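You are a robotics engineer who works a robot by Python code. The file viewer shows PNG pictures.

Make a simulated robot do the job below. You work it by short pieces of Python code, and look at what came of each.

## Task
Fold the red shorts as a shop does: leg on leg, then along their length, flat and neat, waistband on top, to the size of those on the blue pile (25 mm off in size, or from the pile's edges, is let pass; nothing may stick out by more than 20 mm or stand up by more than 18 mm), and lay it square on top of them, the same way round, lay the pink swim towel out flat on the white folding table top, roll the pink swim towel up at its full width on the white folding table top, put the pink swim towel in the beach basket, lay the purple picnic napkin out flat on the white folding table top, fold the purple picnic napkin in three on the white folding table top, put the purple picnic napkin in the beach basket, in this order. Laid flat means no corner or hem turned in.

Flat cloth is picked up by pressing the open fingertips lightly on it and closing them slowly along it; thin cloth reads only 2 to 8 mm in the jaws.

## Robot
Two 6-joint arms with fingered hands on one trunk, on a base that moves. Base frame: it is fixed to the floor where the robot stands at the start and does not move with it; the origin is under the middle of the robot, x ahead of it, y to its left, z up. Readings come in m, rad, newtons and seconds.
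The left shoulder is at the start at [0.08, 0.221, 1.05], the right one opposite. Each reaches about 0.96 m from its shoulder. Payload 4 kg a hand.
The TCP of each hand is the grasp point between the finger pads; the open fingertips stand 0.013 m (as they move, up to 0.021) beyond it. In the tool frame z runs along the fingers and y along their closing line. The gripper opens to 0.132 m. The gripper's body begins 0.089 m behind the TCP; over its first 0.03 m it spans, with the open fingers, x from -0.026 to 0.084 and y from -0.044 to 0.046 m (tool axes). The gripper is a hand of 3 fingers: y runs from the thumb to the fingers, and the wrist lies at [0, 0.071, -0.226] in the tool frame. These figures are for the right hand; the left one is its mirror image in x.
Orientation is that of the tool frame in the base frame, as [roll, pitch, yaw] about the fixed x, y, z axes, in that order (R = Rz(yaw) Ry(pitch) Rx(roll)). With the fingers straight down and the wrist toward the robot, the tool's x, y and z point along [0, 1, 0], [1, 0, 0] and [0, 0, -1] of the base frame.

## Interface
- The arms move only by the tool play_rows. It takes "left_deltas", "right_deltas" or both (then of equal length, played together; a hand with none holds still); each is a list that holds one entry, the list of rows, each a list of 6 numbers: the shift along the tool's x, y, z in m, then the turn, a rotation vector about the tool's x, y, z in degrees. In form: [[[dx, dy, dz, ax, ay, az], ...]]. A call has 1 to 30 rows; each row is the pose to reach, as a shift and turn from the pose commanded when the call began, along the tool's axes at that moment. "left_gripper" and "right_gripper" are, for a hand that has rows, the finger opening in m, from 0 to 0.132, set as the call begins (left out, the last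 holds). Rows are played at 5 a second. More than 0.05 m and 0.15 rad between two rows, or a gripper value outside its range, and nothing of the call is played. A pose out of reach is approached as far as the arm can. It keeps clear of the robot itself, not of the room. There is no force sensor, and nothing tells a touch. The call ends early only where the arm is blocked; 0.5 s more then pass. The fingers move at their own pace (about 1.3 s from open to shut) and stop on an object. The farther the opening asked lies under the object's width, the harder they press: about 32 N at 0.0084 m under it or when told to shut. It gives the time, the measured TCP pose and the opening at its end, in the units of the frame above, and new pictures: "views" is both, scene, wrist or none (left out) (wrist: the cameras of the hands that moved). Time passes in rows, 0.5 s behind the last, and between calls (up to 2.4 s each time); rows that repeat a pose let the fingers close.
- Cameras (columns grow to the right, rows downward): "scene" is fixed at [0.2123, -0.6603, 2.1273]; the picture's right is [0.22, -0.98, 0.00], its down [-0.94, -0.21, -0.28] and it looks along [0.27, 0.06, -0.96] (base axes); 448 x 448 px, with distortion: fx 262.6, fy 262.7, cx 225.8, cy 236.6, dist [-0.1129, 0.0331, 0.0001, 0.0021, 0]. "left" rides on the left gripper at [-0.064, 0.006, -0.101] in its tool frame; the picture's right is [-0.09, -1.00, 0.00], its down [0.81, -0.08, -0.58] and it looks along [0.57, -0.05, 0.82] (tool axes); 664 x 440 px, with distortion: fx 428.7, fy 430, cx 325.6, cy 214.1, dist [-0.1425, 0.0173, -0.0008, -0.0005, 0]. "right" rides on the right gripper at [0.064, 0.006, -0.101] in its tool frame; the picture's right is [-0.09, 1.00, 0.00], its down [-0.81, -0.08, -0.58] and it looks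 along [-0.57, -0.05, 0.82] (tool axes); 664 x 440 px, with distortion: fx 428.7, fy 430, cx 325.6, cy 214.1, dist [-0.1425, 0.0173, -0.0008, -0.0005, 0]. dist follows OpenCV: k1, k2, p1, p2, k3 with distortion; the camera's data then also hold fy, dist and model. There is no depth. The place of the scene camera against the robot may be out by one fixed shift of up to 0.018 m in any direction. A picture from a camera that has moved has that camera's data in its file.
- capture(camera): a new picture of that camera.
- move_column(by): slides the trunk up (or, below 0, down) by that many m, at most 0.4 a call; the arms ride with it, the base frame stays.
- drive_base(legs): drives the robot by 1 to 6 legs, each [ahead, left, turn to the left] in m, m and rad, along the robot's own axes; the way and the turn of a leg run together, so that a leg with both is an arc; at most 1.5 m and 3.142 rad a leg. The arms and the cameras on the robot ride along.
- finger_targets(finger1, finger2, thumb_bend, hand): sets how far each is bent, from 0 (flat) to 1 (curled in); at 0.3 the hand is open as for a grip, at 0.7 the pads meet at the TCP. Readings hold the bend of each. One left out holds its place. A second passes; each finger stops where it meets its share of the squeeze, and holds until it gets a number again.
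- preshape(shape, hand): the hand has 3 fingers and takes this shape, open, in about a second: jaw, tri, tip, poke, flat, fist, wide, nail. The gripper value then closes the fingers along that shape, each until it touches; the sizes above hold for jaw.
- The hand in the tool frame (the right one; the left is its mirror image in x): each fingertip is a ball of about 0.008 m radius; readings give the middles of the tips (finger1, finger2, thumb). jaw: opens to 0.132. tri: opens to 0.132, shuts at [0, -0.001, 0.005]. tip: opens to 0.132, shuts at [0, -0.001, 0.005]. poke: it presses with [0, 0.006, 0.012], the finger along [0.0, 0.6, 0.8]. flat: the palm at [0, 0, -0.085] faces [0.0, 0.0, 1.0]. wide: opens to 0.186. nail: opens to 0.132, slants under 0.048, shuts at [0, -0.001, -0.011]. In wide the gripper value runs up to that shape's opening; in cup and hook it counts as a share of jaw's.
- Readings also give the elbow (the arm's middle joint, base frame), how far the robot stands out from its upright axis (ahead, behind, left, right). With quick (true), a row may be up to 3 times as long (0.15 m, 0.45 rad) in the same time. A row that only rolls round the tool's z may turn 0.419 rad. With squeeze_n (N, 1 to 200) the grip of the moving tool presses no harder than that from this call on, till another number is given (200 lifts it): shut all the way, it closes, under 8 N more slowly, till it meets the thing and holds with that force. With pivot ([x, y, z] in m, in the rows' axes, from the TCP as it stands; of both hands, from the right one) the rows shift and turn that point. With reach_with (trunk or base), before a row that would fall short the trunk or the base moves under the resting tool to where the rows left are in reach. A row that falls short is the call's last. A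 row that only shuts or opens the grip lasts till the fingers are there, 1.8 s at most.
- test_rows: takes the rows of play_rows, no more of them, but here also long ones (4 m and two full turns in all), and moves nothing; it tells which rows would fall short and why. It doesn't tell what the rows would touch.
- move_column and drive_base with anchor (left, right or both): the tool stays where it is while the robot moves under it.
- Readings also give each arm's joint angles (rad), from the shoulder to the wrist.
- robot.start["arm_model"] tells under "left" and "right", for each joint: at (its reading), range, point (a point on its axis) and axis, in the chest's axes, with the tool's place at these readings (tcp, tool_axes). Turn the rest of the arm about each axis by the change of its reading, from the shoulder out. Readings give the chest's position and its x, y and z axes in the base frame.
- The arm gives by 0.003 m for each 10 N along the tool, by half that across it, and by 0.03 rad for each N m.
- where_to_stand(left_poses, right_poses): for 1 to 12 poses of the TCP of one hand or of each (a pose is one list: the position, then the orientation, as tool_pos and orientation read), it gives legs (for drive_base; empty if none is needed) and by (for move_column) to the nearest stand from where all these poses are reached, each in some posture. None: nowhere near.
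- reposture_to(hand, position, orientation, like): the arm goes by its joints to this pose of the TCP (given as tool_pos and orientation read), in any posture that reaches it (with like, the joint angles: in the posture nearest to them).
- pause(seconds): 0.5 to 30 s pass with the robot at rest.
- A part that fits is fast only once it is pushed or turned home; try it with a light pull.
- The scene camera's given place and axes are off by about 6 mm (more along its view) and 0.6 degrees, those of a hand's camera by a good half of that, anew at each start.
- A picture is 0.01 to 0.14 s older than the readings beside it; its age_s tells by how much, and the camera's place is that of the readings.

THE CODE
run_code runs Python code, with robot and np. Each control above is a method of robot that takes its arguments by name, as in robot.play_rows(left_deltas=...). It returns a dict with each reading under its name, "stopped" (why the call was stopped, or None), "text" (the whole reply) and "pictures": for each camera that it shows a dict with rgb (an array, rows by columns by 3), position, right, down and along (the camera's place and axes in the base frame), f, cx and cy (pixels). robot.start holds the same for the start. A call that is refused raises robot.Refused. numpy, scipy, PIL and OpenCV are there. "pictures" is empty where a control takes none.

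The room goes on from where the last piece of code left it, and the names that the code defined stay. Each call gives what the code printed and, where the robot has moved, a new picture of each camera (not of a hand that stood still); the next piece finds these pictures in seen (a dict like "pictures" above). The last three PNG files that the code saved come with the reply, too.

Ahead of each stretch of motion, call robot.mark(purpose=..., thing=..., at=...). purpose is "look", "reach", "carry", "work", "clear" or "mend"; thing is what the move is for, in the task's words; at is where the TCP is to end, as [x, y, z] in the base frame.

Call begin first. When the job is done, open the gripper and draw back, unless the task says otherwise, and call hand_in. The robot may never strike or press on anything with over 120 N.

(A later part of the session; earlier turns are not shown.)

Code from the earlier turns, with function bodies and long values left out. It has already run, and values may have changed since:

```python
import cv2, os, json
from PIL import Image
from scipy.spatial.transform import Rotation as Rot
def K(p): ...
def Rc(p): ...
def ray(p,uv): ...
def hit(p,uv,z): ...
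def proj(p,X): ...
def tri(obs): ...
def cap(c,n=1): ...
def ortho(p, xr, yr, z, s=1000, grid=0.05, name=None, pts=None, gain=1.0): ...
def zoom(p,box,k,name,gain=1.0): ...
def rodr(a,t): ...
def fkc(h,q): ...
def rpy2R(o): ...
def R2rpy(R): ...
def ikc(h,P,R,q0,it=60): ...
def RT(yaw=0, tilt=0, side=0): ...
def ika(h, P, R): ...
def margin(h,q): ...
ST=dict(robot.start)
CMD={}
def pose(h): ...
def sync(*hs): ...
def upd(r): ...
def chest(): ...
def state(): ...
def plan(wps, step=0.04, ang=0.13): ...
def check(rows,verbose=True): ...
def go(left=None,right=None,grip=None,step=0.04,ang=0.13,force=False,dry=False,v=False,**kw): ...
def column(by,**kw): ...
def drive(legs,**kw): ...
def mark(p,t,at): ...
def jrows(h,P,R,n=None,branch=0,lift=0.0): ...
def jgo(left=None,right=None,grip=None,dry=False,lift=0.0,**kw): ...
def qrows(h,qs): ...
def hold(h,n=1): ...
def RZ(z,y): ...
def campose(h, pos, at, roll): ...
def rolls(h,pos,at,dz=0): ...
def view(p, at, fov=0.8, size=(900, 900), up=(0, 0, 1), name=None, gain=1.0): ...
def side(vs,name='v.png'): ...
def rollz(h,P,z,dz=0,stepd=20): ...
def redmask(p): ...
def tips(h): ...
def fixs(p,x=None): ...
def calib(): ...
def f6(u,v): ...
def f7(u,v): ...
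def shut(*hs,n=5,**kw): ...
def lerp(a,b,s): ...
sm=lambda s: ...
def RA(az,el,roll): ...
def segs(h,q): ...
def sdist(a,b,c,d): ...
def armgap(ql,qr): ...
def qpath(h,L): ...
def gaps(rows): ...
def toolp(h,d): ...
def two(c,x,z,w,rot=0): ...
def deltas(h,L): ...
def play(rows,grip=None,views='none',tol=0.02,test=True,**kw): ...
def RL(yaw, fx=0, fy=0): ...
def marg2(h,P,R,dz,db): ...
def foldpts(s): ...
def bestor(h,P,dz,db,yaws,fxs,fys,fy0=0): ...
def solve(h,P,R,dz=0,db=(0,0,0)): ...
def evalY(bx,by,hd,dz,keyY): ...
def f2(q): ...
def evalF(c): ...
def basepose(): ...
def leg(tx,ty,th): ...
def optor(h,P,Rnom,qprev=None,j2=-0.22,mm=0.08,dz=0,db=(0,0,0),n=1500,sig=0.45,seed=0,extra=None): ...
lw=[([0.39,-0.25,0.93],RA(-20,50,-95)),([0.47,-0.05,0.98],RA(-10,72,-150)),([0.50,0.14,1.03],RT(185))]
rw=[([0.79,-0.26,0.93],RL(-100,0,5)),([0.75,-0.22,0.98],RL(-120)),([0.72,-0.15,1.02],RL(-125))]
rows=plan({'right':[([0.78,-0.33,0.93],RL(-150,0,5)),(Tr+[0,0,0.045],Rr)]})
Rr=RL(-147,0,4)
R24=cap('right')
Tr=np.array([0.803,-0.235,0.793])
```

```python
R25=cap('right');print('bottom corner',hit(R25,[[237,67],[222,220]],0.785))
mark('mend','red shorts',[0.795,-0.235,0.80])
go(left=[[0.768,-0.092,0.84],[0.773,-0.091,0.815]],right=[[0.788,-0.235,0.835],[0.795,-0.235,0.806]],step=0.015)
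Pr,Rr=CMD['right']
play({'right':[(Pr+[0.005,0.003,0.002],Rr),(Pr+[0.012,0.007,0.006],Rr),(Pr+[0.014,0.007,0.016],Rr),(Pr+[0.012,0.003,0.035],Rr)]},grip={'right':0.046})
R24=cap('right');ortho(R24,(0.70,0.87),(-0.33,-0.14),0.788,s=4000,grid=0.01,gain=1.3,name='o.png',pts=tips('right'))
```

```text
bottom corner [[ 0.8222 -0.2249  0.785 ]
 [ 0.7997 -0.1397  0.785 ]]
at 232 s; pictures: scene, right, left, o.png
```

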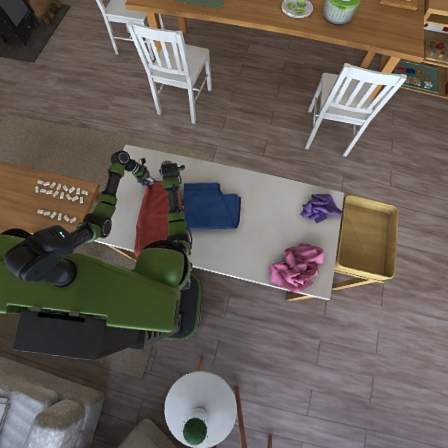

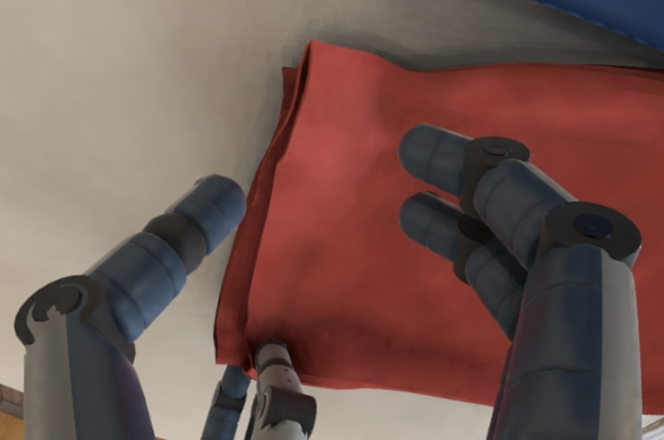

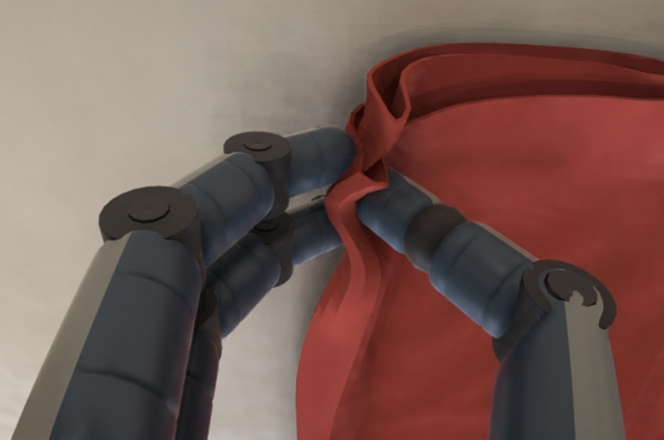

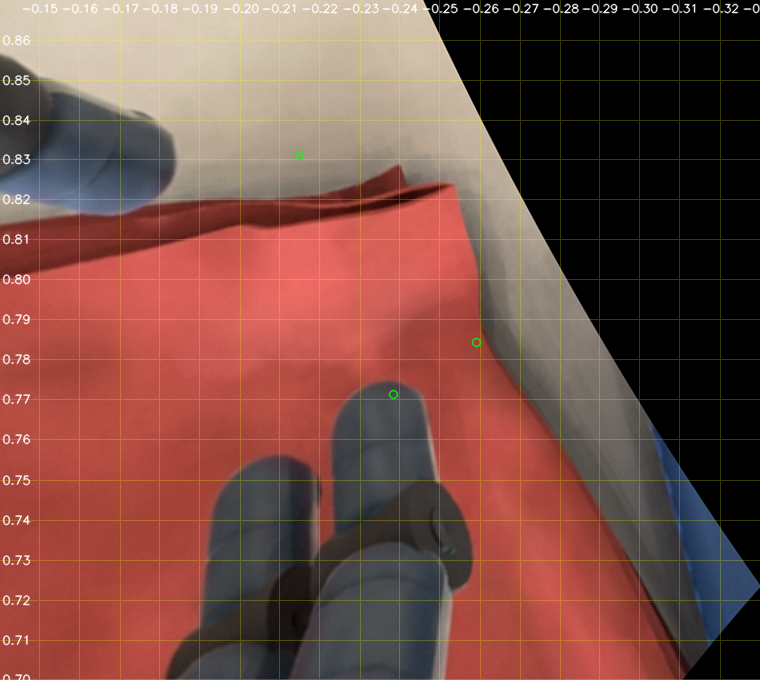

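```python
Rr=RT(-146,8);Tr=np.array([0.8095,-0.221,0.792]);print(solve('right',Tr,Rr))
go(right=[(Tr+[0,0,0.022],Rr),(Tr,Rr)],grip={'right':0.04},step=0.012,v=True);print(pose('right')[0]-Tr,tips('right'))
play({'right':[(Tr+[-0.001*i,-0.0006*i,-0.0005*i],Rr) for i in range(1,5)]+[(Tr+[-0.004,-0.0024,-0.002],Rr)]*3},grip={'right':0.0});print(ST['right_gripper_width'],tips('right'))
Ra=cap('right');Image.fromarray(Ra['rgb']).save('r.png')
go(right=[Tr+[-0.004,-0.004,0.02],Tr+[-0.008,-0.008,0.045]],left=[[0.773,-0.091,0.825],[0.772,-0.088,0.845]],step=0.012);print(ST['right_fingertips'])
```

```text
(array([-0.2822,  0.5063,  0.    ,  1.1686,  0.0767, -1.1231,  2.9622]), np.float64(0.039766247325212944))
chk right n 5 margin 0.03 elbowz 1.01 jump 0.09 qend [-0.28  0.51  0.    1.17  0.08 -1.12  2.96]  []
[-0.002   0.0005  0.0055] [[ 0.7914 -0.2467  0.7963]
 [ 0.7768 -0.2264  0.7959]
 [ 0.8308 -0.205   0.7898]]
0.0082 [[ 0.793  -0.2439  0.7927]
 [ 0.7812 -0.2236  0.7933]
 [ 0.8103 -0.2188  0.7917]]
[[0.0127, 0.0157, 0.0039], [-0.0121, 0.0158, 0.0049], [-0.0003, -0.0009, 0.0029]]
at 238 s; pictures: scene, right, left, r.png
```

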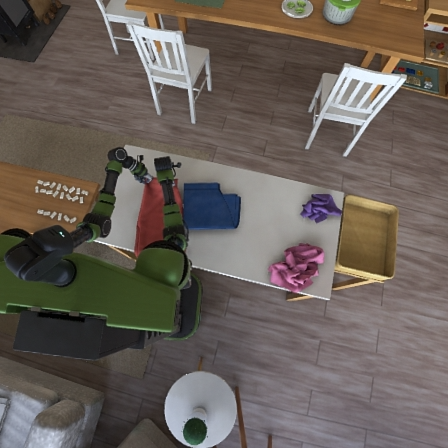

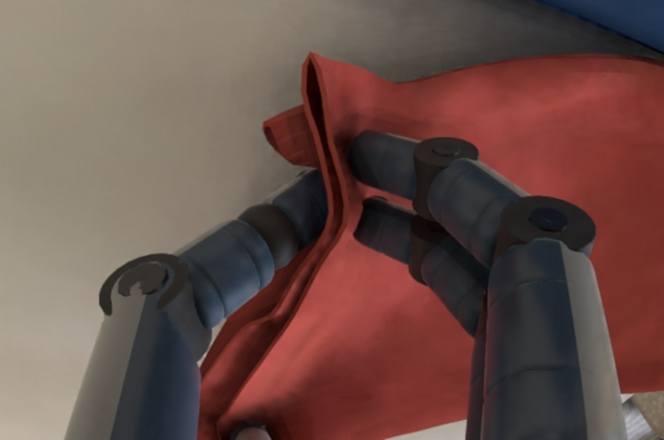

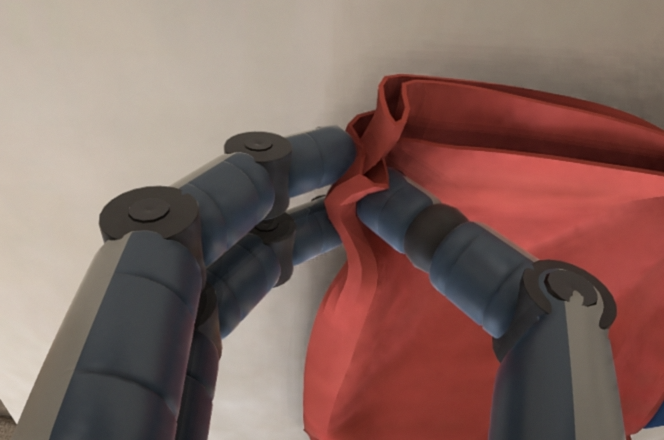

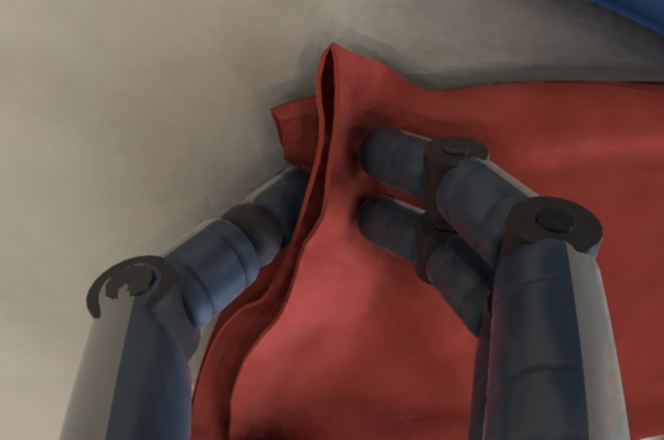

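```python
phi=np.radians(14);ef=np.array([np.cos(phi),np.sin(phi),0]);er=np.array([np.sin(phi),-np.cos(phi),0]);FL=np.array([0.821,-0.296,0]);ZP=0.812
def pf(f,r,z): return FL+ef*f+er*r+[0,0,z]
print(CMD['left'][0]-CMD['right'][0],tips('left').mean(0),tips('right').mean(0),np.linalg.norm(tips('left').mean(0)-tips('right').mean(0)))
def pair(c,x,z,rot,w=0.15):
    a,b=two(c,x,z,w,rot);return a,b
LIFT=[(-0.14,0.72,0.92,8),(-0.11,0.62,1.05,6),(-0.10,0.57,1.18,6),(-0.12,0.58,1.29,8)]
dz=0.06
def nomL(k): return Rot.from_rotvec(Rot.from_matrix(RA(-50,38,-110)@RL(92).T).as_rotvec()*k).as_matrix()@RL(92)
ql=np.array(ST['left_joint angles']);qr=np.array(ST['right_joint angles'])
for (c,x,z,rot),k in zip(LIFT,(0.4,0.8,1,1)):
    a,b=pair(c,x,z,rot)
    Rl_,ql,dl=optor('left',a,nomL(k),ql,dz=dz,n=400);Rr_,qr,dr=optor('right',b,RL(-140,15*k,10*k),qr,dz=dz,n=400)
    print(ql.round(2),round(dl),Rl_[:,2].round(2),Rl_[:,1].round(2),'|',qr.round(2),round(dr),Rr_[:,2].round(2),Rr_[:,1].round(2),round(armgap(ql,qr),2))
for f,z,k in ((-0.075,1.27,1),(-0.17,1.16,1),(-0.275,1.07,1),(-0.15,1.0,0.7),(-0.03,0.84,0.2)):
    a,b=pf(f,0.015,z),pf(f,0.165,z)
    Rl_,ql,dl=optor('left',a,rodr([0,0,1],phi)@nomL(k),ql,dz=dz,n=400);Rr_,qr,dr=optor('right',b,RL(-135,15*k,10*k),qr,dz=dz,n=400)
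    print(ql.round(2),round(dl),Rl_[:,2].round(2),Rl_[:,1].round(2),'|',qr.round(2),round(dr),Rr_[:,2].round(2),Rr_[:,1].round(2),round(armgap(ql,qr),2))
```

```text
[-0.0295  0.141   0.008 ] [ 0.7708 -0.0967  0.8453] [ 0.7899 -0.2346  0.8365] 0.13951160036428542
[ 0.06  0.25  0.    1.63  0.99 -1.83  1.37] 0 [ 0.27 -0.23 -0.93] [ 0.2   0.96 -0.18] | [-0.34  0.18  0.    1.8   0.14 -1.17  2.92] 0 [ 0.11  0.07 -0.99] [-0.76 -0.64 -0.13] 0.08
[ 0.37 -0.03  0.    2.17  1.41 -1.93  1.25] 13 [ 0.62 -0.42 -0.66] [ 0.32  0.91 -0.28] | [-0.53  0.11  0.    2.28  0.1  -1.46  2.92] 12 [ 0.22  0.13 -0.97] [-0.6  -0.76 -0.23] 0.09
[ 0.57  0.01  0.    2.41  1.81 -1.93  1.48] 19 [ 0.71 -0.52 -0.47] [ 0.38  0.85 -0.36] | [-0.77  0.37  0.    2.46 -0.22 -1.87  2.92] 15 [ 0.33  0.03 -0.94] [-0.61 -0.76 -0.24] 0.09
[ 0.47  0.43  0.    2.37  2.03 -1.93  1.91] 6 [ 0.55 -0.63 -0.54] [ 0.55  0.77 -0.33] | [-0.9   0.61  0.    2.48 -0.68 -1.92  2.81] 20 [ 0.52 -0.04 -0.85] [-0.72 -0.55 -0.42] 0.09
[-0.41  0.6   0.    2.02  0.99 -1.58  1.81] 0 [ 0.64 -0.46 -0.62] [ 0.38  0.88 -0.27] | [ 0.34  0.75  0.    2.12  0.78 -1.93  2.83] 2 [ 0.28  0.18 -0.94] [-0.69 -0.65 -0.32] 0.09
[-0.54  0.22  0.    2.23  0.89 -1.41  1.71] 0 [ 0.64 -0.46 -0.62] [ 0.38  0.88 -0.27] | [ 0.45  0.35  0.    2.39  0.85 -1.9   2.7 ] 0 [ 0.26  0.17 -0.95] [-0.68 -0.66 -0.3 ] 0.09
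[-0.77 -0.13  0.    2.32  0.76 -1.12  1.63] 0 [ 0.64 -0.46 -0.62] [ 0.38  0.88 -0.27] | [ 0.7   0.01  0.    2.48  1.06 -1.92  2.46] 7 [ 0.18  0.23 -0.96] [-0.65 -0.7  -0.29] 0.09
[-0.58  0.14  0.    1.93  0.78 -1.23  1.74] 0 [ 0.51 -0.31 -0.8 ] [ 0.17  0.95 -0.25] | [ 0.39  0.1   0.    2.15  0.71 -1.6   2.37] 0 [ 0.18  0.12 -0.98] [-0.7  -0.69 -0.21] 0.09
[-0.49  0.57  0.    0.98  0.72 -1.07  1.83] 0 [ 0.17 -0.07 -0.98] [-0.17  0.98 -0.1 ] | [ 0.24  0.33  0.    1.38  0.57 -1.21  2.19] 0 [ 0.05  0.03 -1.  ] [-0.71 -0.71 -0.06] 0.05
at 238 s; pictures: none, as the robot has not moved
```

```python
GO={'left':np.array([0,-0.007,0.003]),'right':np.array([0,0.007,0.004])}
def atgrip(h,p,R): return (np.array(p)-R@GO[h],R)
mark('carry','red shorts',[0.58,-0.05,1.29])
go(left=[CMD['left'][0]+[-0.03,0.02,0.02]],right=[CMD['right'][0]+[-0.03,0.018,0.028]],step=0.02)
column(0.06)
LIFT=[(-0.11,0.63,1.05,6),(-0.10,0.58,1.18,6),(-0.12,0.59,1.29,8)]
lw=[];rw=[];ql=np.array(ST['left_joint angles']);qr=np.array(ST['right_joint angles'])
for (c,x,z,rot),k in zip(LIFT,(0.8,1,1)):
    a,b=pair(c,x,z,rot,0.142)
    Rl_,ql,dl=optor('left',a,nomL(k),ql,n=400,mm=0.12);Rr_,qr,dr=optor('right',b,RL(-140,20*k,10*k),qr,n=400,mm=0.12)
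    lw.append(atgrip('left',a,Rl_));rw.append(atgrip('right',b,Rr_))
go(left=lw,right=rw,step=0.028,v=True);state()
S26=fixs(cap('scene'));view(S26,[0.59,-0.14,1.05],0.6,(800,900),gain=1.3,name='v.png')
```

```text
chk right n 3 margin -0.03 elbowz 1.01 jump 0.05 qend [-0.33  0.44  0.    1.48  0.04 -1.37  3.03] BAD [(1, [-0.31, 0.46, 0.0, 1.44, 0.05, -1.34, 3.01]), (2, [-0.33, 0.44, 0.0, 1.48, 0.04, -1.37, 3.03])]
Traceback (most recent call last):
  File "code99", line 5, in <module>
    go(left=[CMD['left'][0]+[-0.03,0.02,0.02]],right=[CMD['right'][0]+[-0.03,0.018,0.028]],step=0.02)
    ~~^^^^^^^^^^^^^^^^^^^^^^^^^^^^^^^^^^^^^^^^^^^^^^^^^^^^^^^^^^^^^^^^^^^^^^^^^^^^^^^^^^^^^^^^^^^^^^^
  File "code7", line 78, in go
    if not ok and not force: raise RuntimeError('plan not reachable')
                             ^^^^^^^^^^^^^^^^^^^^^^^^^^^^^^^^^^^^^^^^
RuntimeError: plan not reachable
at 238 s; pictures: none, as the robot has not moved
```

```python
go(left=[CMD['left'][0]+[-0.03,0.02,0.02]],right=[(CMD['right'][0]+[-0.03,0.018,0.028],RT(-140,2))],step=0.02)
column(0.06)
LIFT=[(-0.11,0.63,1.05,6),(-0.10,0.58,1.18,6),(-0.12,0.59,1.29,8)]
lw=[];rw=[];ql=np.array(ST['left_joint angles']);qr=np.array(ST['right_joint angles'])
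for (c,x,z,rot),k in zip(LIFT,(0.8,1,1)):
    a,b=pair(c,x,z,rot,0.142)
    Rl_,ql,dl=optor('left',a,nomL(k),ql,n=400,mm=0.12);Rr_,qr,dr=optor('right',b,RL(-140,20*k,10*k),qr,n=400,mm=0.12)
    lw.append(atgrip('left',a,Rl_));rw.append(atgrip('right',b,Rr_))
go(left=lw,right=rw,step=0.028,v=True);state()
S26=fixs(cap('scene'));view(S26,[0.59,-0.14,1.05],0.6,(800,900),gain=1.3,name='v.png')
```

```text
chk left n 17 margin 0.09 elbowz 1.02 jump 0.16 qend [ 0.47  0.42  0.    2.39  1.95 -1.9   1.88]  []
chk right n 17 margin 0.08 elbowz 1.02 jump 0.12 qend [-0.9   0.64  0.    2.43 -0.69 -1.89  2.77]  []
left [ 0.5814 -0.0435  1.2893] err [-0.0004 -0.0012 -0.0001] rot err 0.5 w 0.0053 q [ 0.47  0.4   0.    2.41  1.94 -1.9   1.88]
right [ 0.6042 -0.1864  1.2961] err [ 0.0016 -0.0004 -0.0001] rot err 0.2 w 0.0049 q [-0.9   0.62  0.    2.43 -0.69 -1.89  2.77]
base [0.1521, -0.2524, 0.149] chest [0.1614, -0.2771, 1.4015] t 244.1
at 244 s; pictures: scene, right, left, v.png
```

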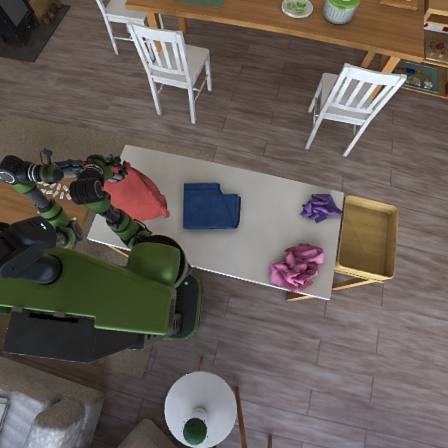

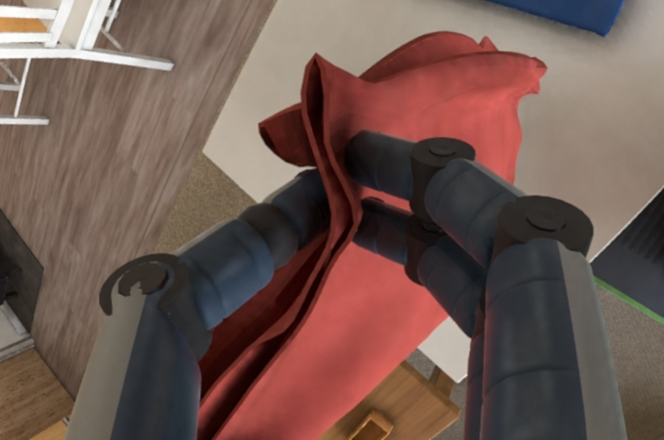

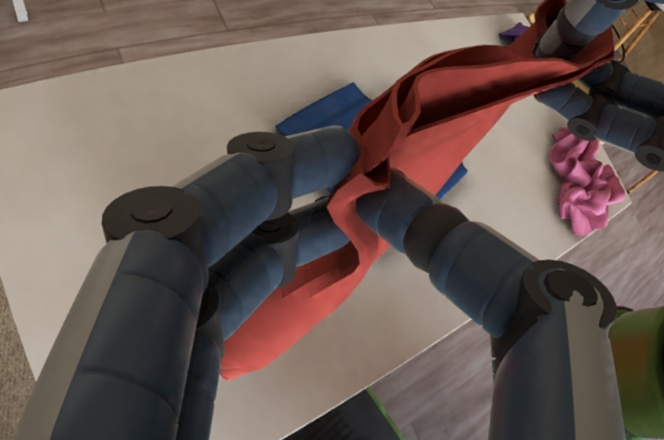

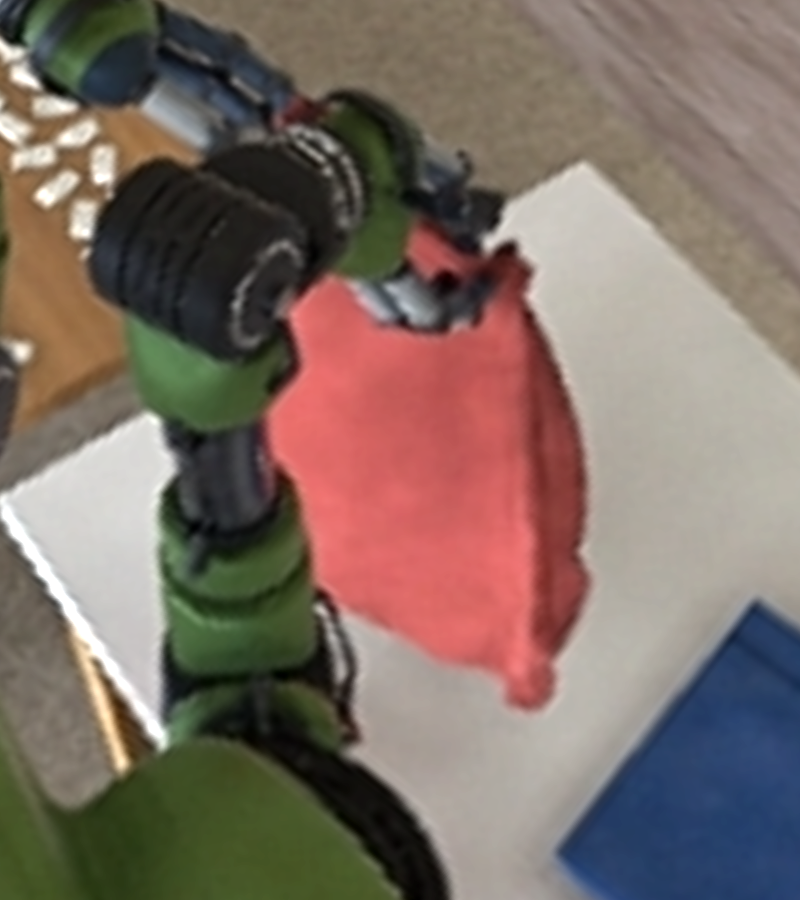

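```python
R26=cap('right');L26=cap('left');S26=fixs(cap('scene',2))
V2=view(S26,[0.59,-0.2,0.95],0.3,(800,800),gain=1.3)
zoom(R26,(340,10,580,200),4,'r.png',1.2);Image.fromarray(V2['rgb']).save('v.png');zoom(L26,(200,230,400,400),4,'l.png',1.2)
for z in (0.84,0.86,0.88): print(z,hit(R26,[[546,65],[487,38]],z),hit(L26,[[226,378]],z))
```

```text
0.84 [[ 0.5991 -0.2902  0.84  ]
 [ 0.6752 -0.2783  0.84  ]] [[ 0.5057 -0.0614  0.84  ]]
0.86 [[ 0.5983 -0.2883  0.86  ]
 [ 0.6716 -0.2767  0.86  ]] [[ 0.5077 -0.0586  0.86  ]]
0.88 [[ 0.5974 -0.2864  0.88  ]
 [ 0.6681 -0.2752  0.88  ]] [[ 0.5097 -0.0559  0.88  ]]
at 248 s; pictures: r.png, v.png, l.png
```

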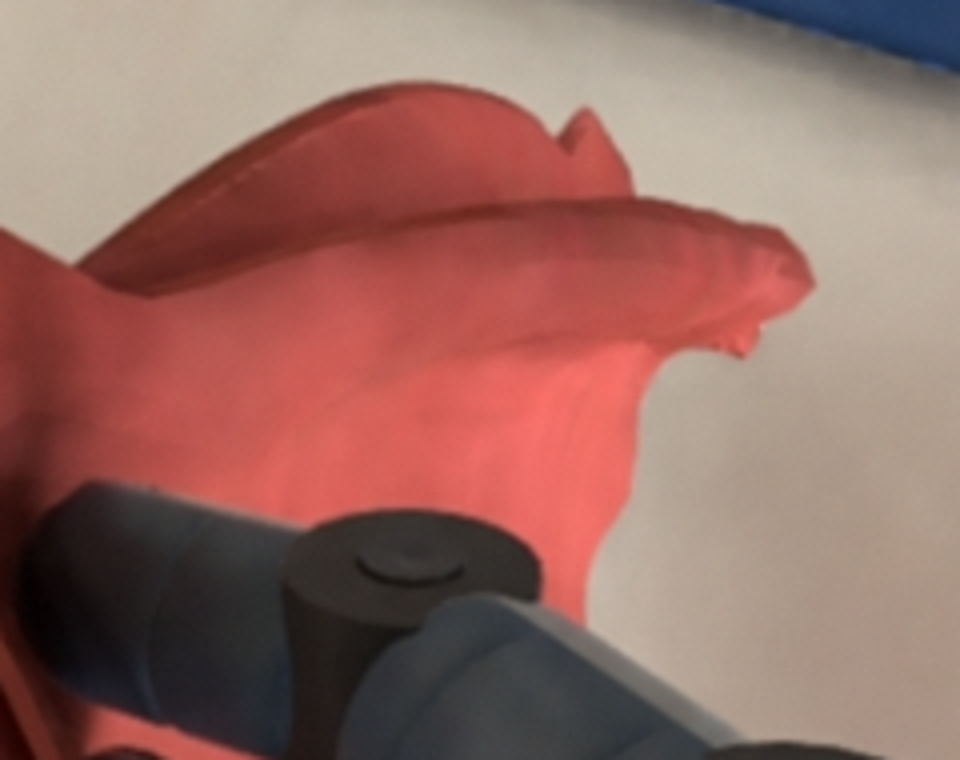

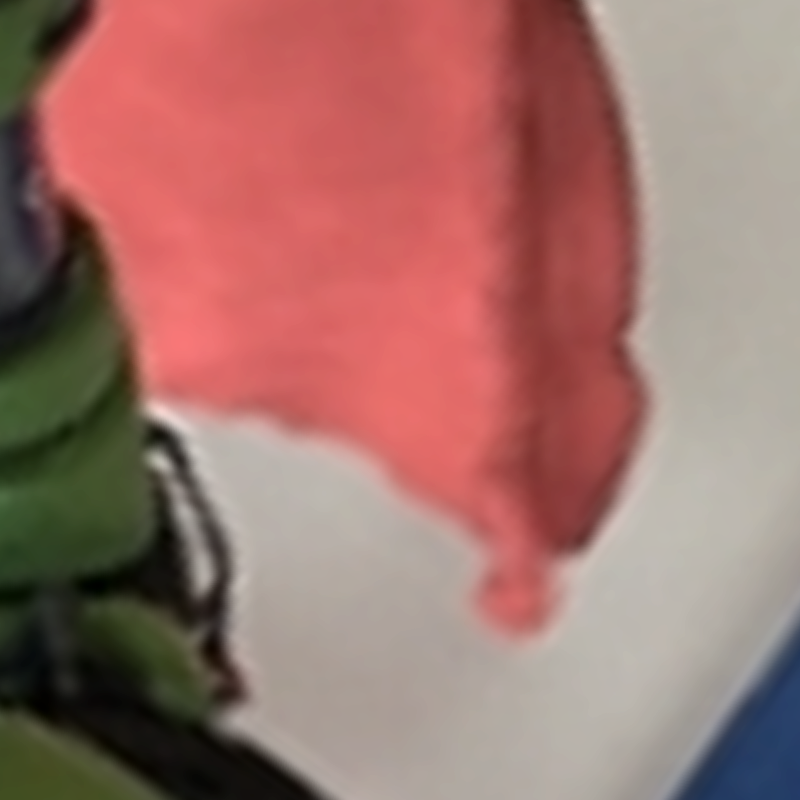

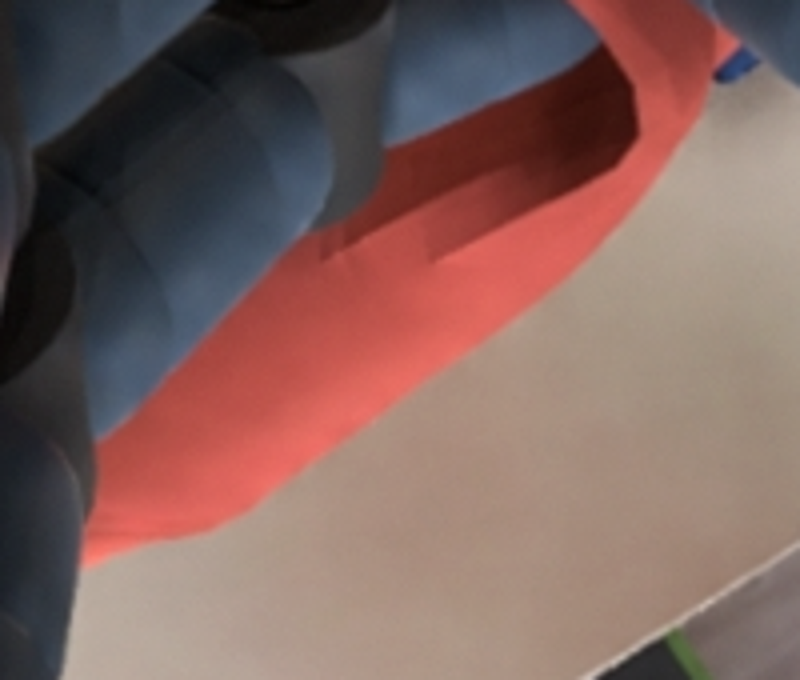

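```python
mark('carry','red shorts',pf(0.08,0.015,1.28))
drive([leg(0.165,-0.285,-0.15)]);print(basepose())
def planpf(keys,w=0.142,r0=0.017,mm=0.1,verbose=True):
    lw=[];rw=[];ql=np.array(ST['left_joint angles']);qr=np.array(ST['right_joint angles'])
    for key in keys:
        f,z,k,fx=key[:4];df=key[4] if len(key)>4 else 0
        a,b=pf(f-df/2,r0,z),pf(f+df/2,r0+w,z)
        Rl_,ql,dl=optor('left',a,rodr([0,0,1],phi)@nomL(k),ql,n=400,mm=mm);Rr_,qr,dr=optor('right',b,RL(-135,fx,10*k),qr,n=400,mm=mm)
        lw.append(atgrip('left',a,Rl_));rw.append(atgrip('right',b,Rr_))
        if verbose: print(ql.round(2),round(dl),'|',qr.round(2),round(dr),round(armgap(ql,qr),2))
    return lw,rw
lw,rw=planpf([(-0.05,1.30,1,25),(0.085,1.29,1,38),(0.085,1.24,1,38),(-0.05,1.205,1,28),(-0.19,1.13,1,22),(-0.30,1.07,1,20),(-0.35,1.05,1,20)])
rows=plan({'left':lw,'right':rw},0.03);print(check(rows))
```

```text
[ 0.1563 -0.2844 -0.1532]
[-0.05  0.61  0.    2.17  1.05 -1.68  1.93] 0 | [-0.09  0.84  0.    1.9   0.61 -1.69  2.69] 0 0.08
[ 0.06  0.78  0.    1.72  1.13 -1.6   1.65] 0 | [-0.17  0.9   0.    1.55  0.55 -1.21  2.45] 0 0.08
[ 0.06  0.69  0.    1.71  1.13 -1.56  1.57] 0 | [-0.17  0.81  0.    1.55  0.57 -1.14  2.4 ] 0 0.08
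[-0.05  0.38  0.    2.15  1.04 -1.56  1.72] 0 | [-0.09  0.6   0.    1.96  0.61 -1.49  2.56] 0 0.08
[-0.27 -0.03  0.    2.44  0.87 -1.37  1.7 ] 0 | [ 0.04  0.27  0.    2.31  0.72 -1.64  2.56] 0 0.08
[-0.39 -0.21  0.    2.46  0.98 -1.41  1.69] 16 | [ 0.24 -0.01  0.    2.47  0.93 -1.73  2.44] 5 0.08
[-0.49 -0.22  0.    2.46  0.96 -1.45  1.83] 25 | [ 0.42 -0.1   0.    2.46  1.13 -1.81  2.38] 11 0.08
chk left n 34 margin 0.09 elbowz 1.02 jump 0.10 qend [-0.46 -0.23  0.    2.47  0.98 -1.47  1.82]  []
chk right n 34 margin 0.09 elbowz 1.01 jump 0.18 qend [ 0.4  -0.08  0.    2.47  1.13 -1.81  2.41]  []
True
at 250 s; pictures: scene, right, left
```

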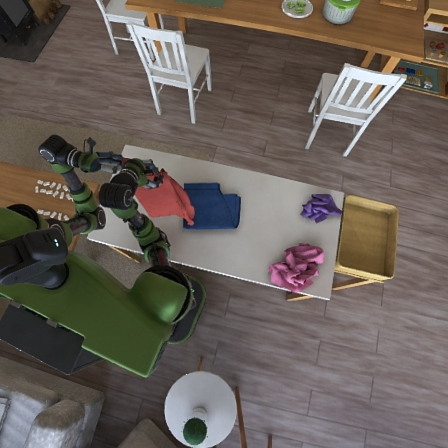

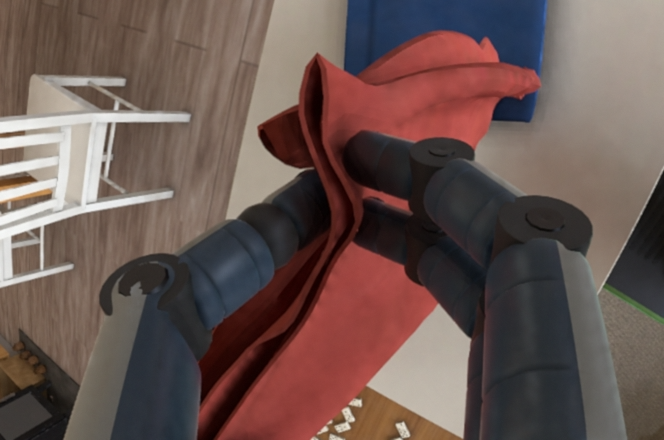

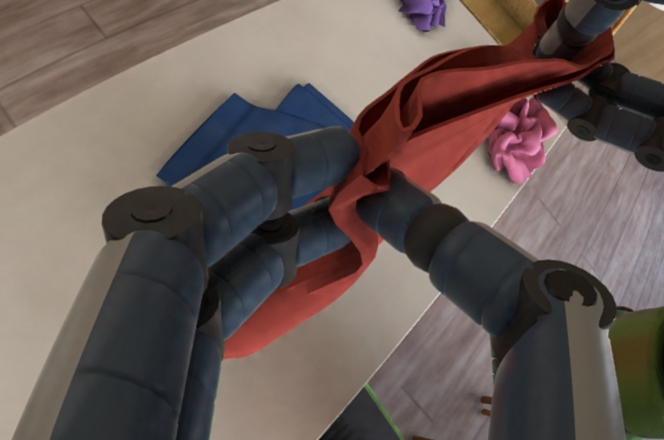

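```python
go(left=lw[:3],right=rw[:3],step=0.022);upd(robot.pause(seconds=0.8))
S27=fixs(cap('scene',2));R27=cap('right');view(S27,pf(0.0,0.15,0.9),0.5,(1000,900),gain=1.3,name='v.png')
```

```text
at 259 s; pictures: scene, right, left, v.png
```

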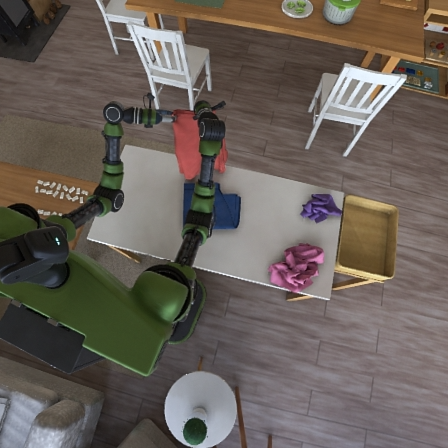

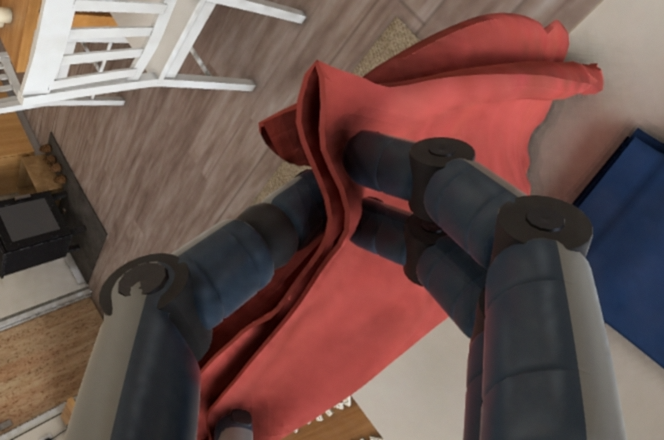

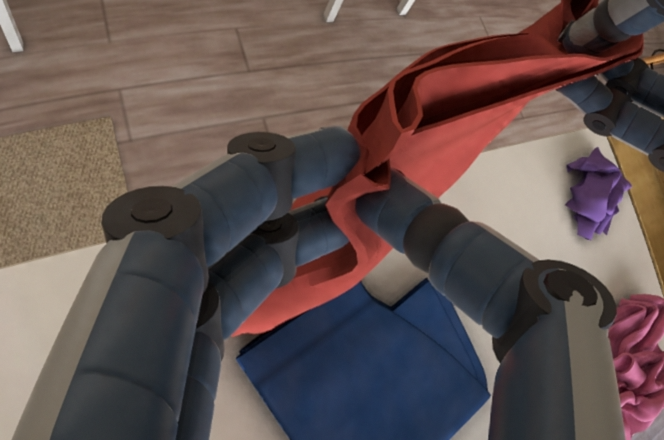

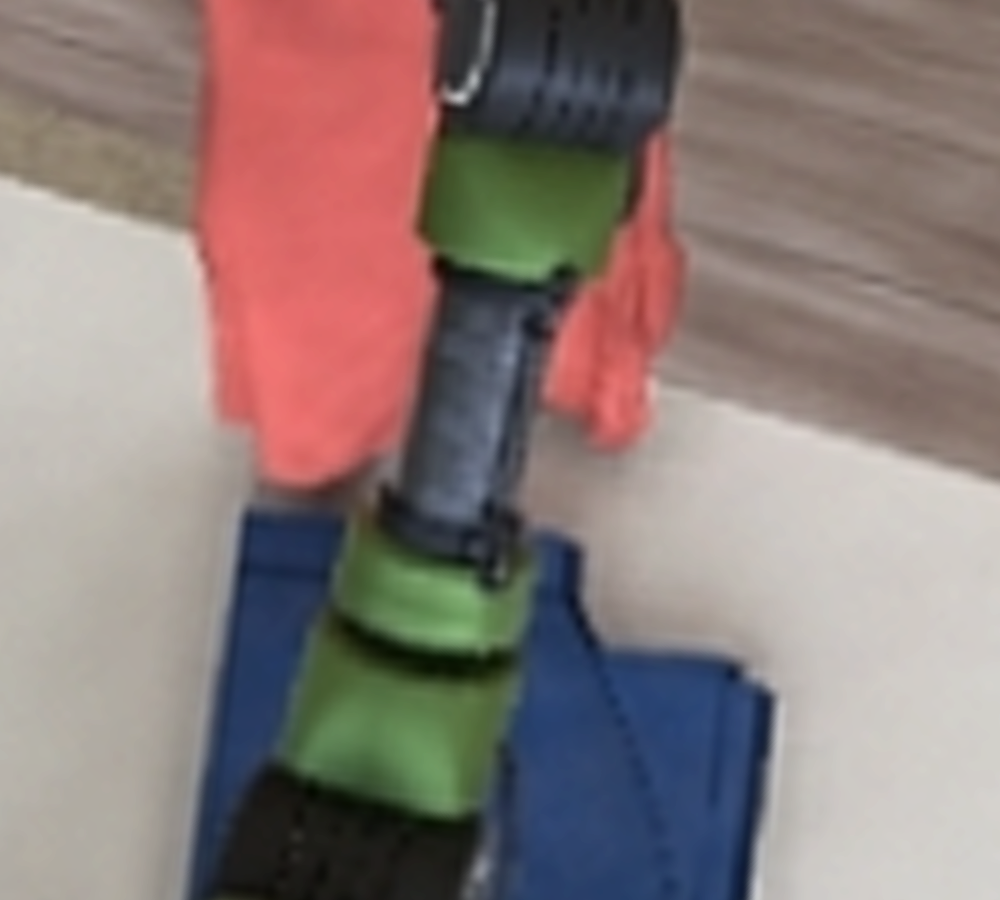

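```python
def planpf(keys,w=0.142,r0=0.017,mm=0.1,adv=0.016,verbose=False):
    lw=[];rw=[];ql=np.array(ST['left_joint angles']);qr=np.array(ST['right_joint angles'])
    for key in keys:
        f,z,k,fx,ta=key[:5]   # ta: direction of the cloth at the hands, deg from vertical toward +f
        t=np.radians(ta);d=adv/2*np.array([np.sin(t),np.cos(t)])
        a,b=pf(f-d[0],r0,z-d[1]),pf(f+d[0],r0+w,z+d[1])
        Rl_,ql,dl=optor('left',a,rodr([0,0,1],phi)@nomL(k),ql,n=400,mm=mm);Rr_,qr,dr=optor('right',b,RL(-135,fx,10*k),qr,n=400,mm=mm)
        lw.append(atgrip('left',a,Rl_));rw.append(atgrip('right',b,Rr_))
        if verbose: print(ql.round(2),round(dl),'|',qr.round(2),round(dr),round(armgap(ql,qr),2))
    return lw,rw
lw,rw=planpf([(0.075,1.235,1,38,0),(-0.05,1.20,1,28,-8),(-0.17,1.14,1,22,-14),(-0.25,1.10,1,20,-16)])
mark('work','red shorts',lw[-1][0])
go(left=lw,right=rw,step=0.018,v=True)
S27=fixs(cap('scene',2));R27=cap('right');L27=cap('left');ortho(S27,(0.5,1.0),(-0.72,-0.2),0.815,s=1700,gain=1.3,name='o.png')
```

```text
chk left n 22 margin 0.10 elbowz 1.02 jump 0.06 qend [-0.3  -0.22  0.    2.47  0.98 -1.3   1.54]  []
chk right n 22 margin 0.11 elbowz 1.03 jump 0.05 qend [ 0.11  0.14  0.    2.45  0.78 -1.71  2.56]  []
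at 265 s; pictures: scene, right, left, o.png
```

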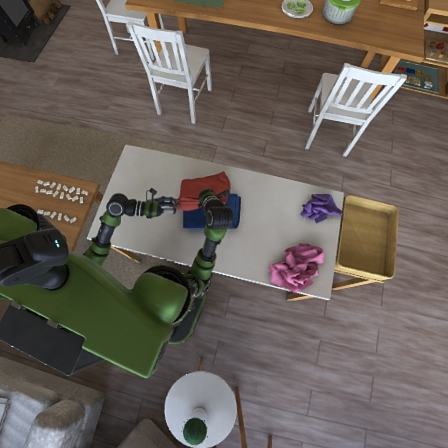

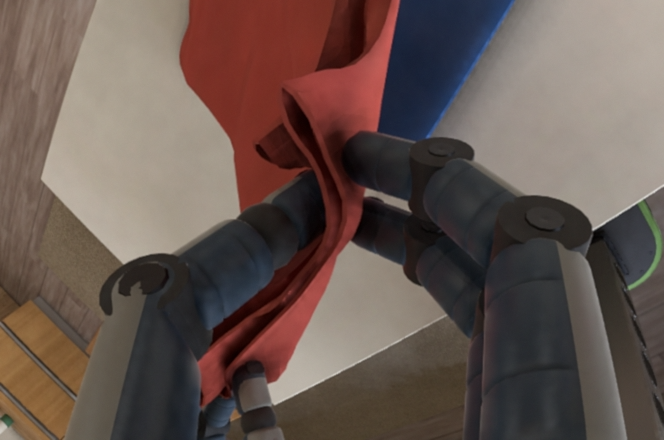

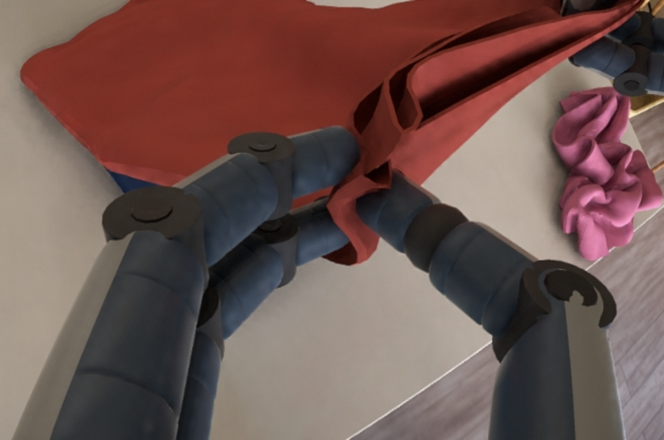

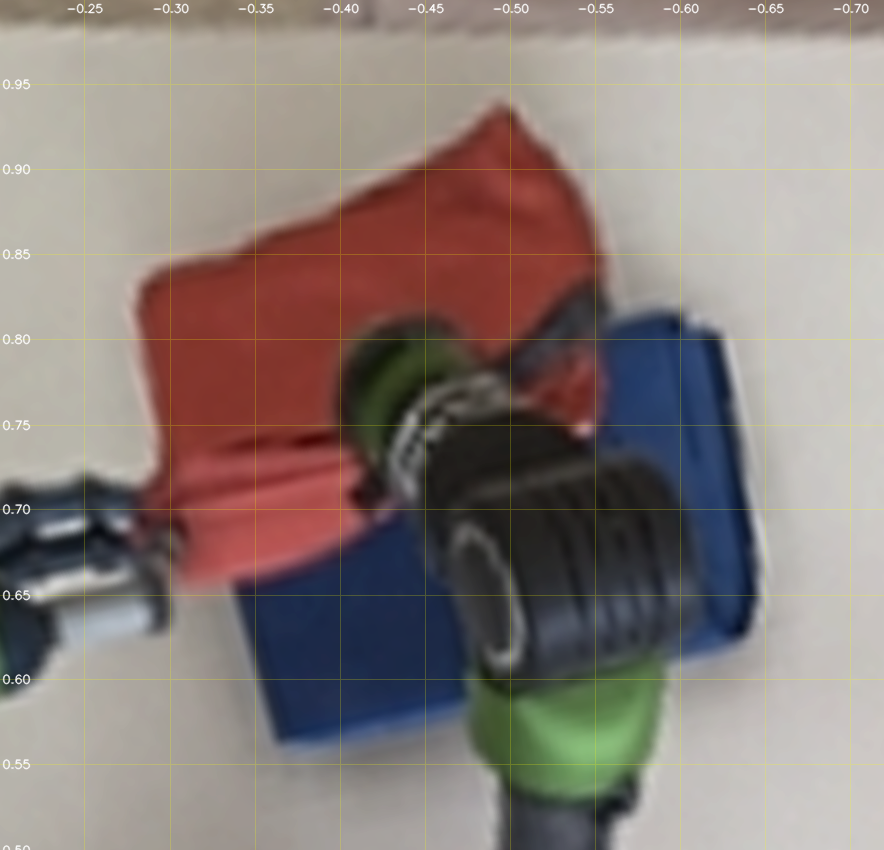

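```python
def portho(p,z=0.815,name=None,s=1900,gain=1.3,fr=(-0.34,0.1),rr=(-0.08,0.38)):
    H=int((fr[1]-fr[0])*s);W=int((rr[1]-rr[0])*s)
    F,Rr=np.meshgrid(fr[1]-(np.arange(H)+.5)/s,rr[0]+(np.arange(W)+.5)/s,indexing='ij')
    X=FL+F[...,None]*ef+Rr[...,None]*er+[0,0,z]
    uv=proj(p,X.reshape(-1,3)).reshape(H,W,2).astype(np.float32)
    im=np.clip(cv2.remap(p['rgb'],uv[...,0],uv[...,1],cv2.INTER_CUBIC)*gain,0,255).astype(np.uint8);ov=im.copy()
    px=lambda f,r:(int((r-rr[0])*s),int((fr[1]-f)*s))
    for g in np.arange(-0.4,0.45,0.05):
        cv2.line(ov,px(g,-1),px(g,1),(255,255,0),1);cv2.line(ov,px(-1,g),px(1,g),(255,255,0),1)
    im=cv2.addWeighted(ov,0.2,im,0.8,0)
    for g in np.arange(-0.4,0.45,0.05):
        cv2.putText(im,'%.2f'%g,(2,px(g,0)[1]+4),0,0.4,(255,255,255),1,cv2.LINE_AA);cv2.putText(im,'%.2f'%g,(px(0,g)[0]-15,12),0,0.4,(255,255,255),1,cv2.LINE_AA)
    cv2.polylines(im,[np.array([px(*q) for q in OUT])],True,(0,255,0),1,cv2.LINE_AA)
    if name: Image.fromarray(im).save(name)
    return im
OUT=[(0,0),(-0.003,0.188),(-0.04,0.19),(-0.073,0.21),(-0.075,0.305),(-0.2,0.3),(-0.266,0.275),(-0.266,0.005)]
lw,rw=planpf([(-0.27,1.095,1,20,-18)],r0=0.05,adv=0.026);l2,r2=planpf([(-0.305,1.08,1,20,-20)],r0=0.075,adv=0.032)
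go(left=lw+l2,right=rw+r2,step=0.012,v=True)
S27=fixs(cap('scene',2));R27=cap('right');L27=cap('left');side([portho(S27),portho(L27)],'o.png')
```

```text
chk left n 8 margin 0.10 elbowz 1.03 jump 0.08 qend [-0.7  -0.23  0.    2.41  0.54 -0.99  1.8 ]  []
chk right n 8 margin 0.10 elbowz 1.02 jump 0.04 qend [ 0.37  0.1   0.    2.47  0.98 -1.8   2.44]  []
at 268 s; pictures: scene, right, left, o.png
```

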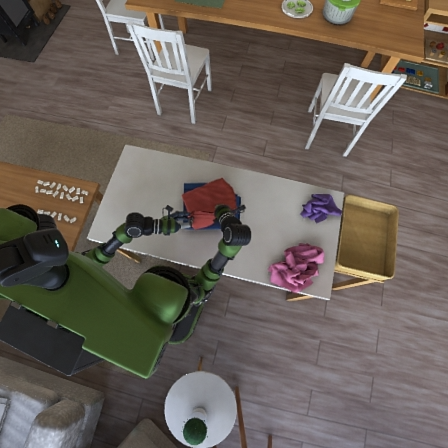

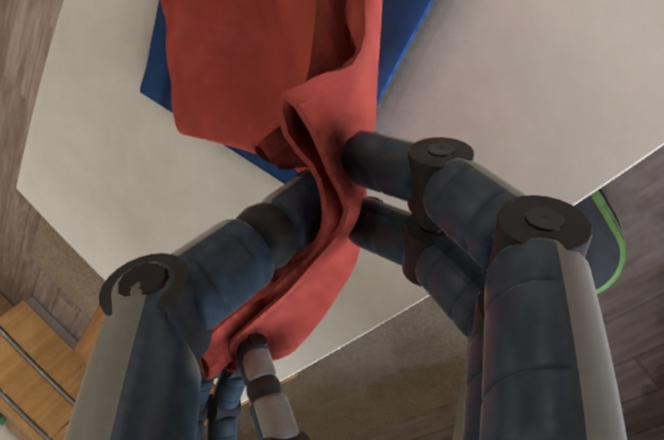

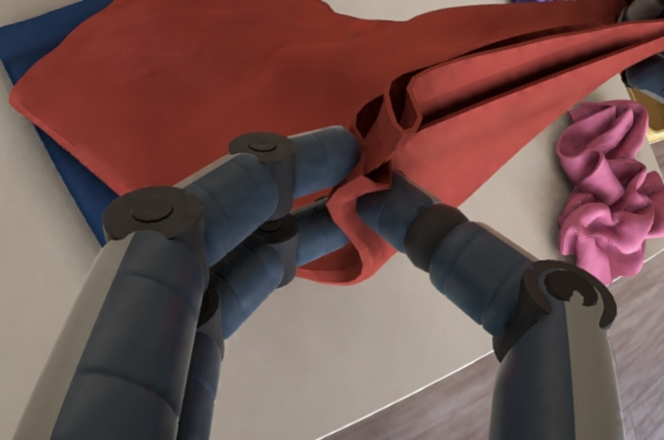

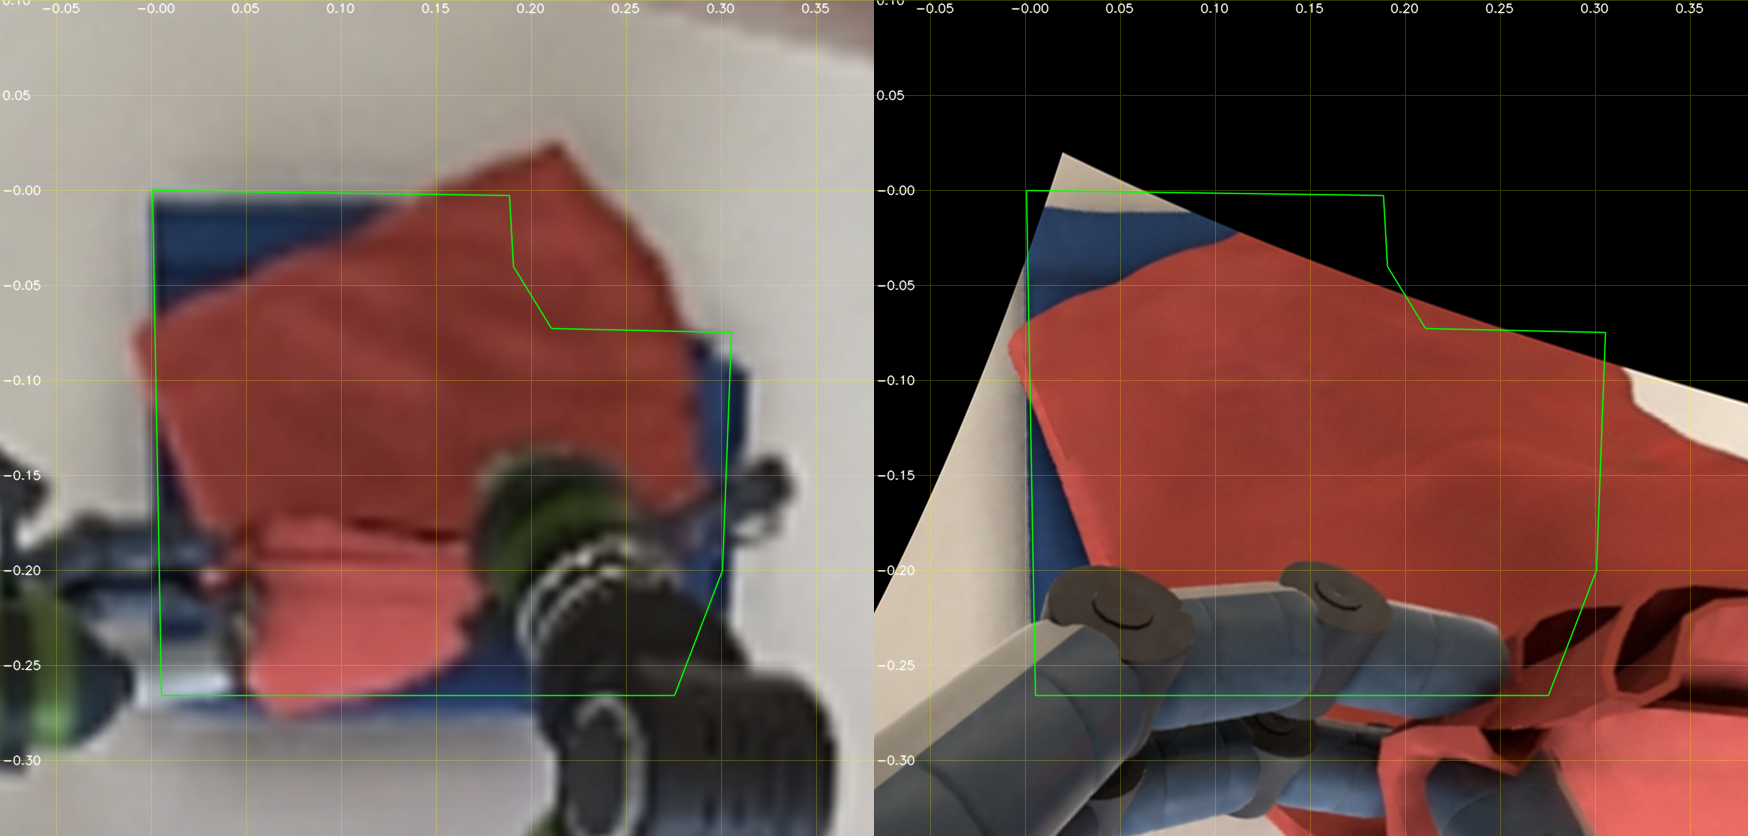

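```python
lw,rw=planpf([(-0.25,1.18,1,20,-10),(-0.16,1.28,1,22,-4)],r0=0.05,adv=0.036);l2,r2=planpf([(-0.05,1.31,1,27,0),(0.06,1.29,1,34,0),(0.07,1.245,1,35,0)],r0=0.025,adv=0.042,w=0.138)
mark('mend','red shorts',l2[-1][0])
go(left=lw+l2,right=rw+r2,step=0.022,v=True);upd(robot.pause(seconds=1.0))
S28=fixs(cap('scene',2));R28=cap('right');L28=cap('left');side([portho(S28,0.81,fr=(-0.3,0.25),s=1600),portho(R28,0.81,fr=(-0.3,0.25),s=1600)],'o.png')
```

```text
chk left n 28 margin 0.09 elbowz 1.02 jump 0.12 qend [ 0.06  0.64  0.    1.75  1.13 -1.55  1.56]  []
chk right n 28 margin 0.09 elbowz 1.02 jump 0.08 qend [-0.17  0.88  0.    1.56  0.55 -1.26  2.47]  []
at 276 s; pictures: scene, right, left, o.png
```

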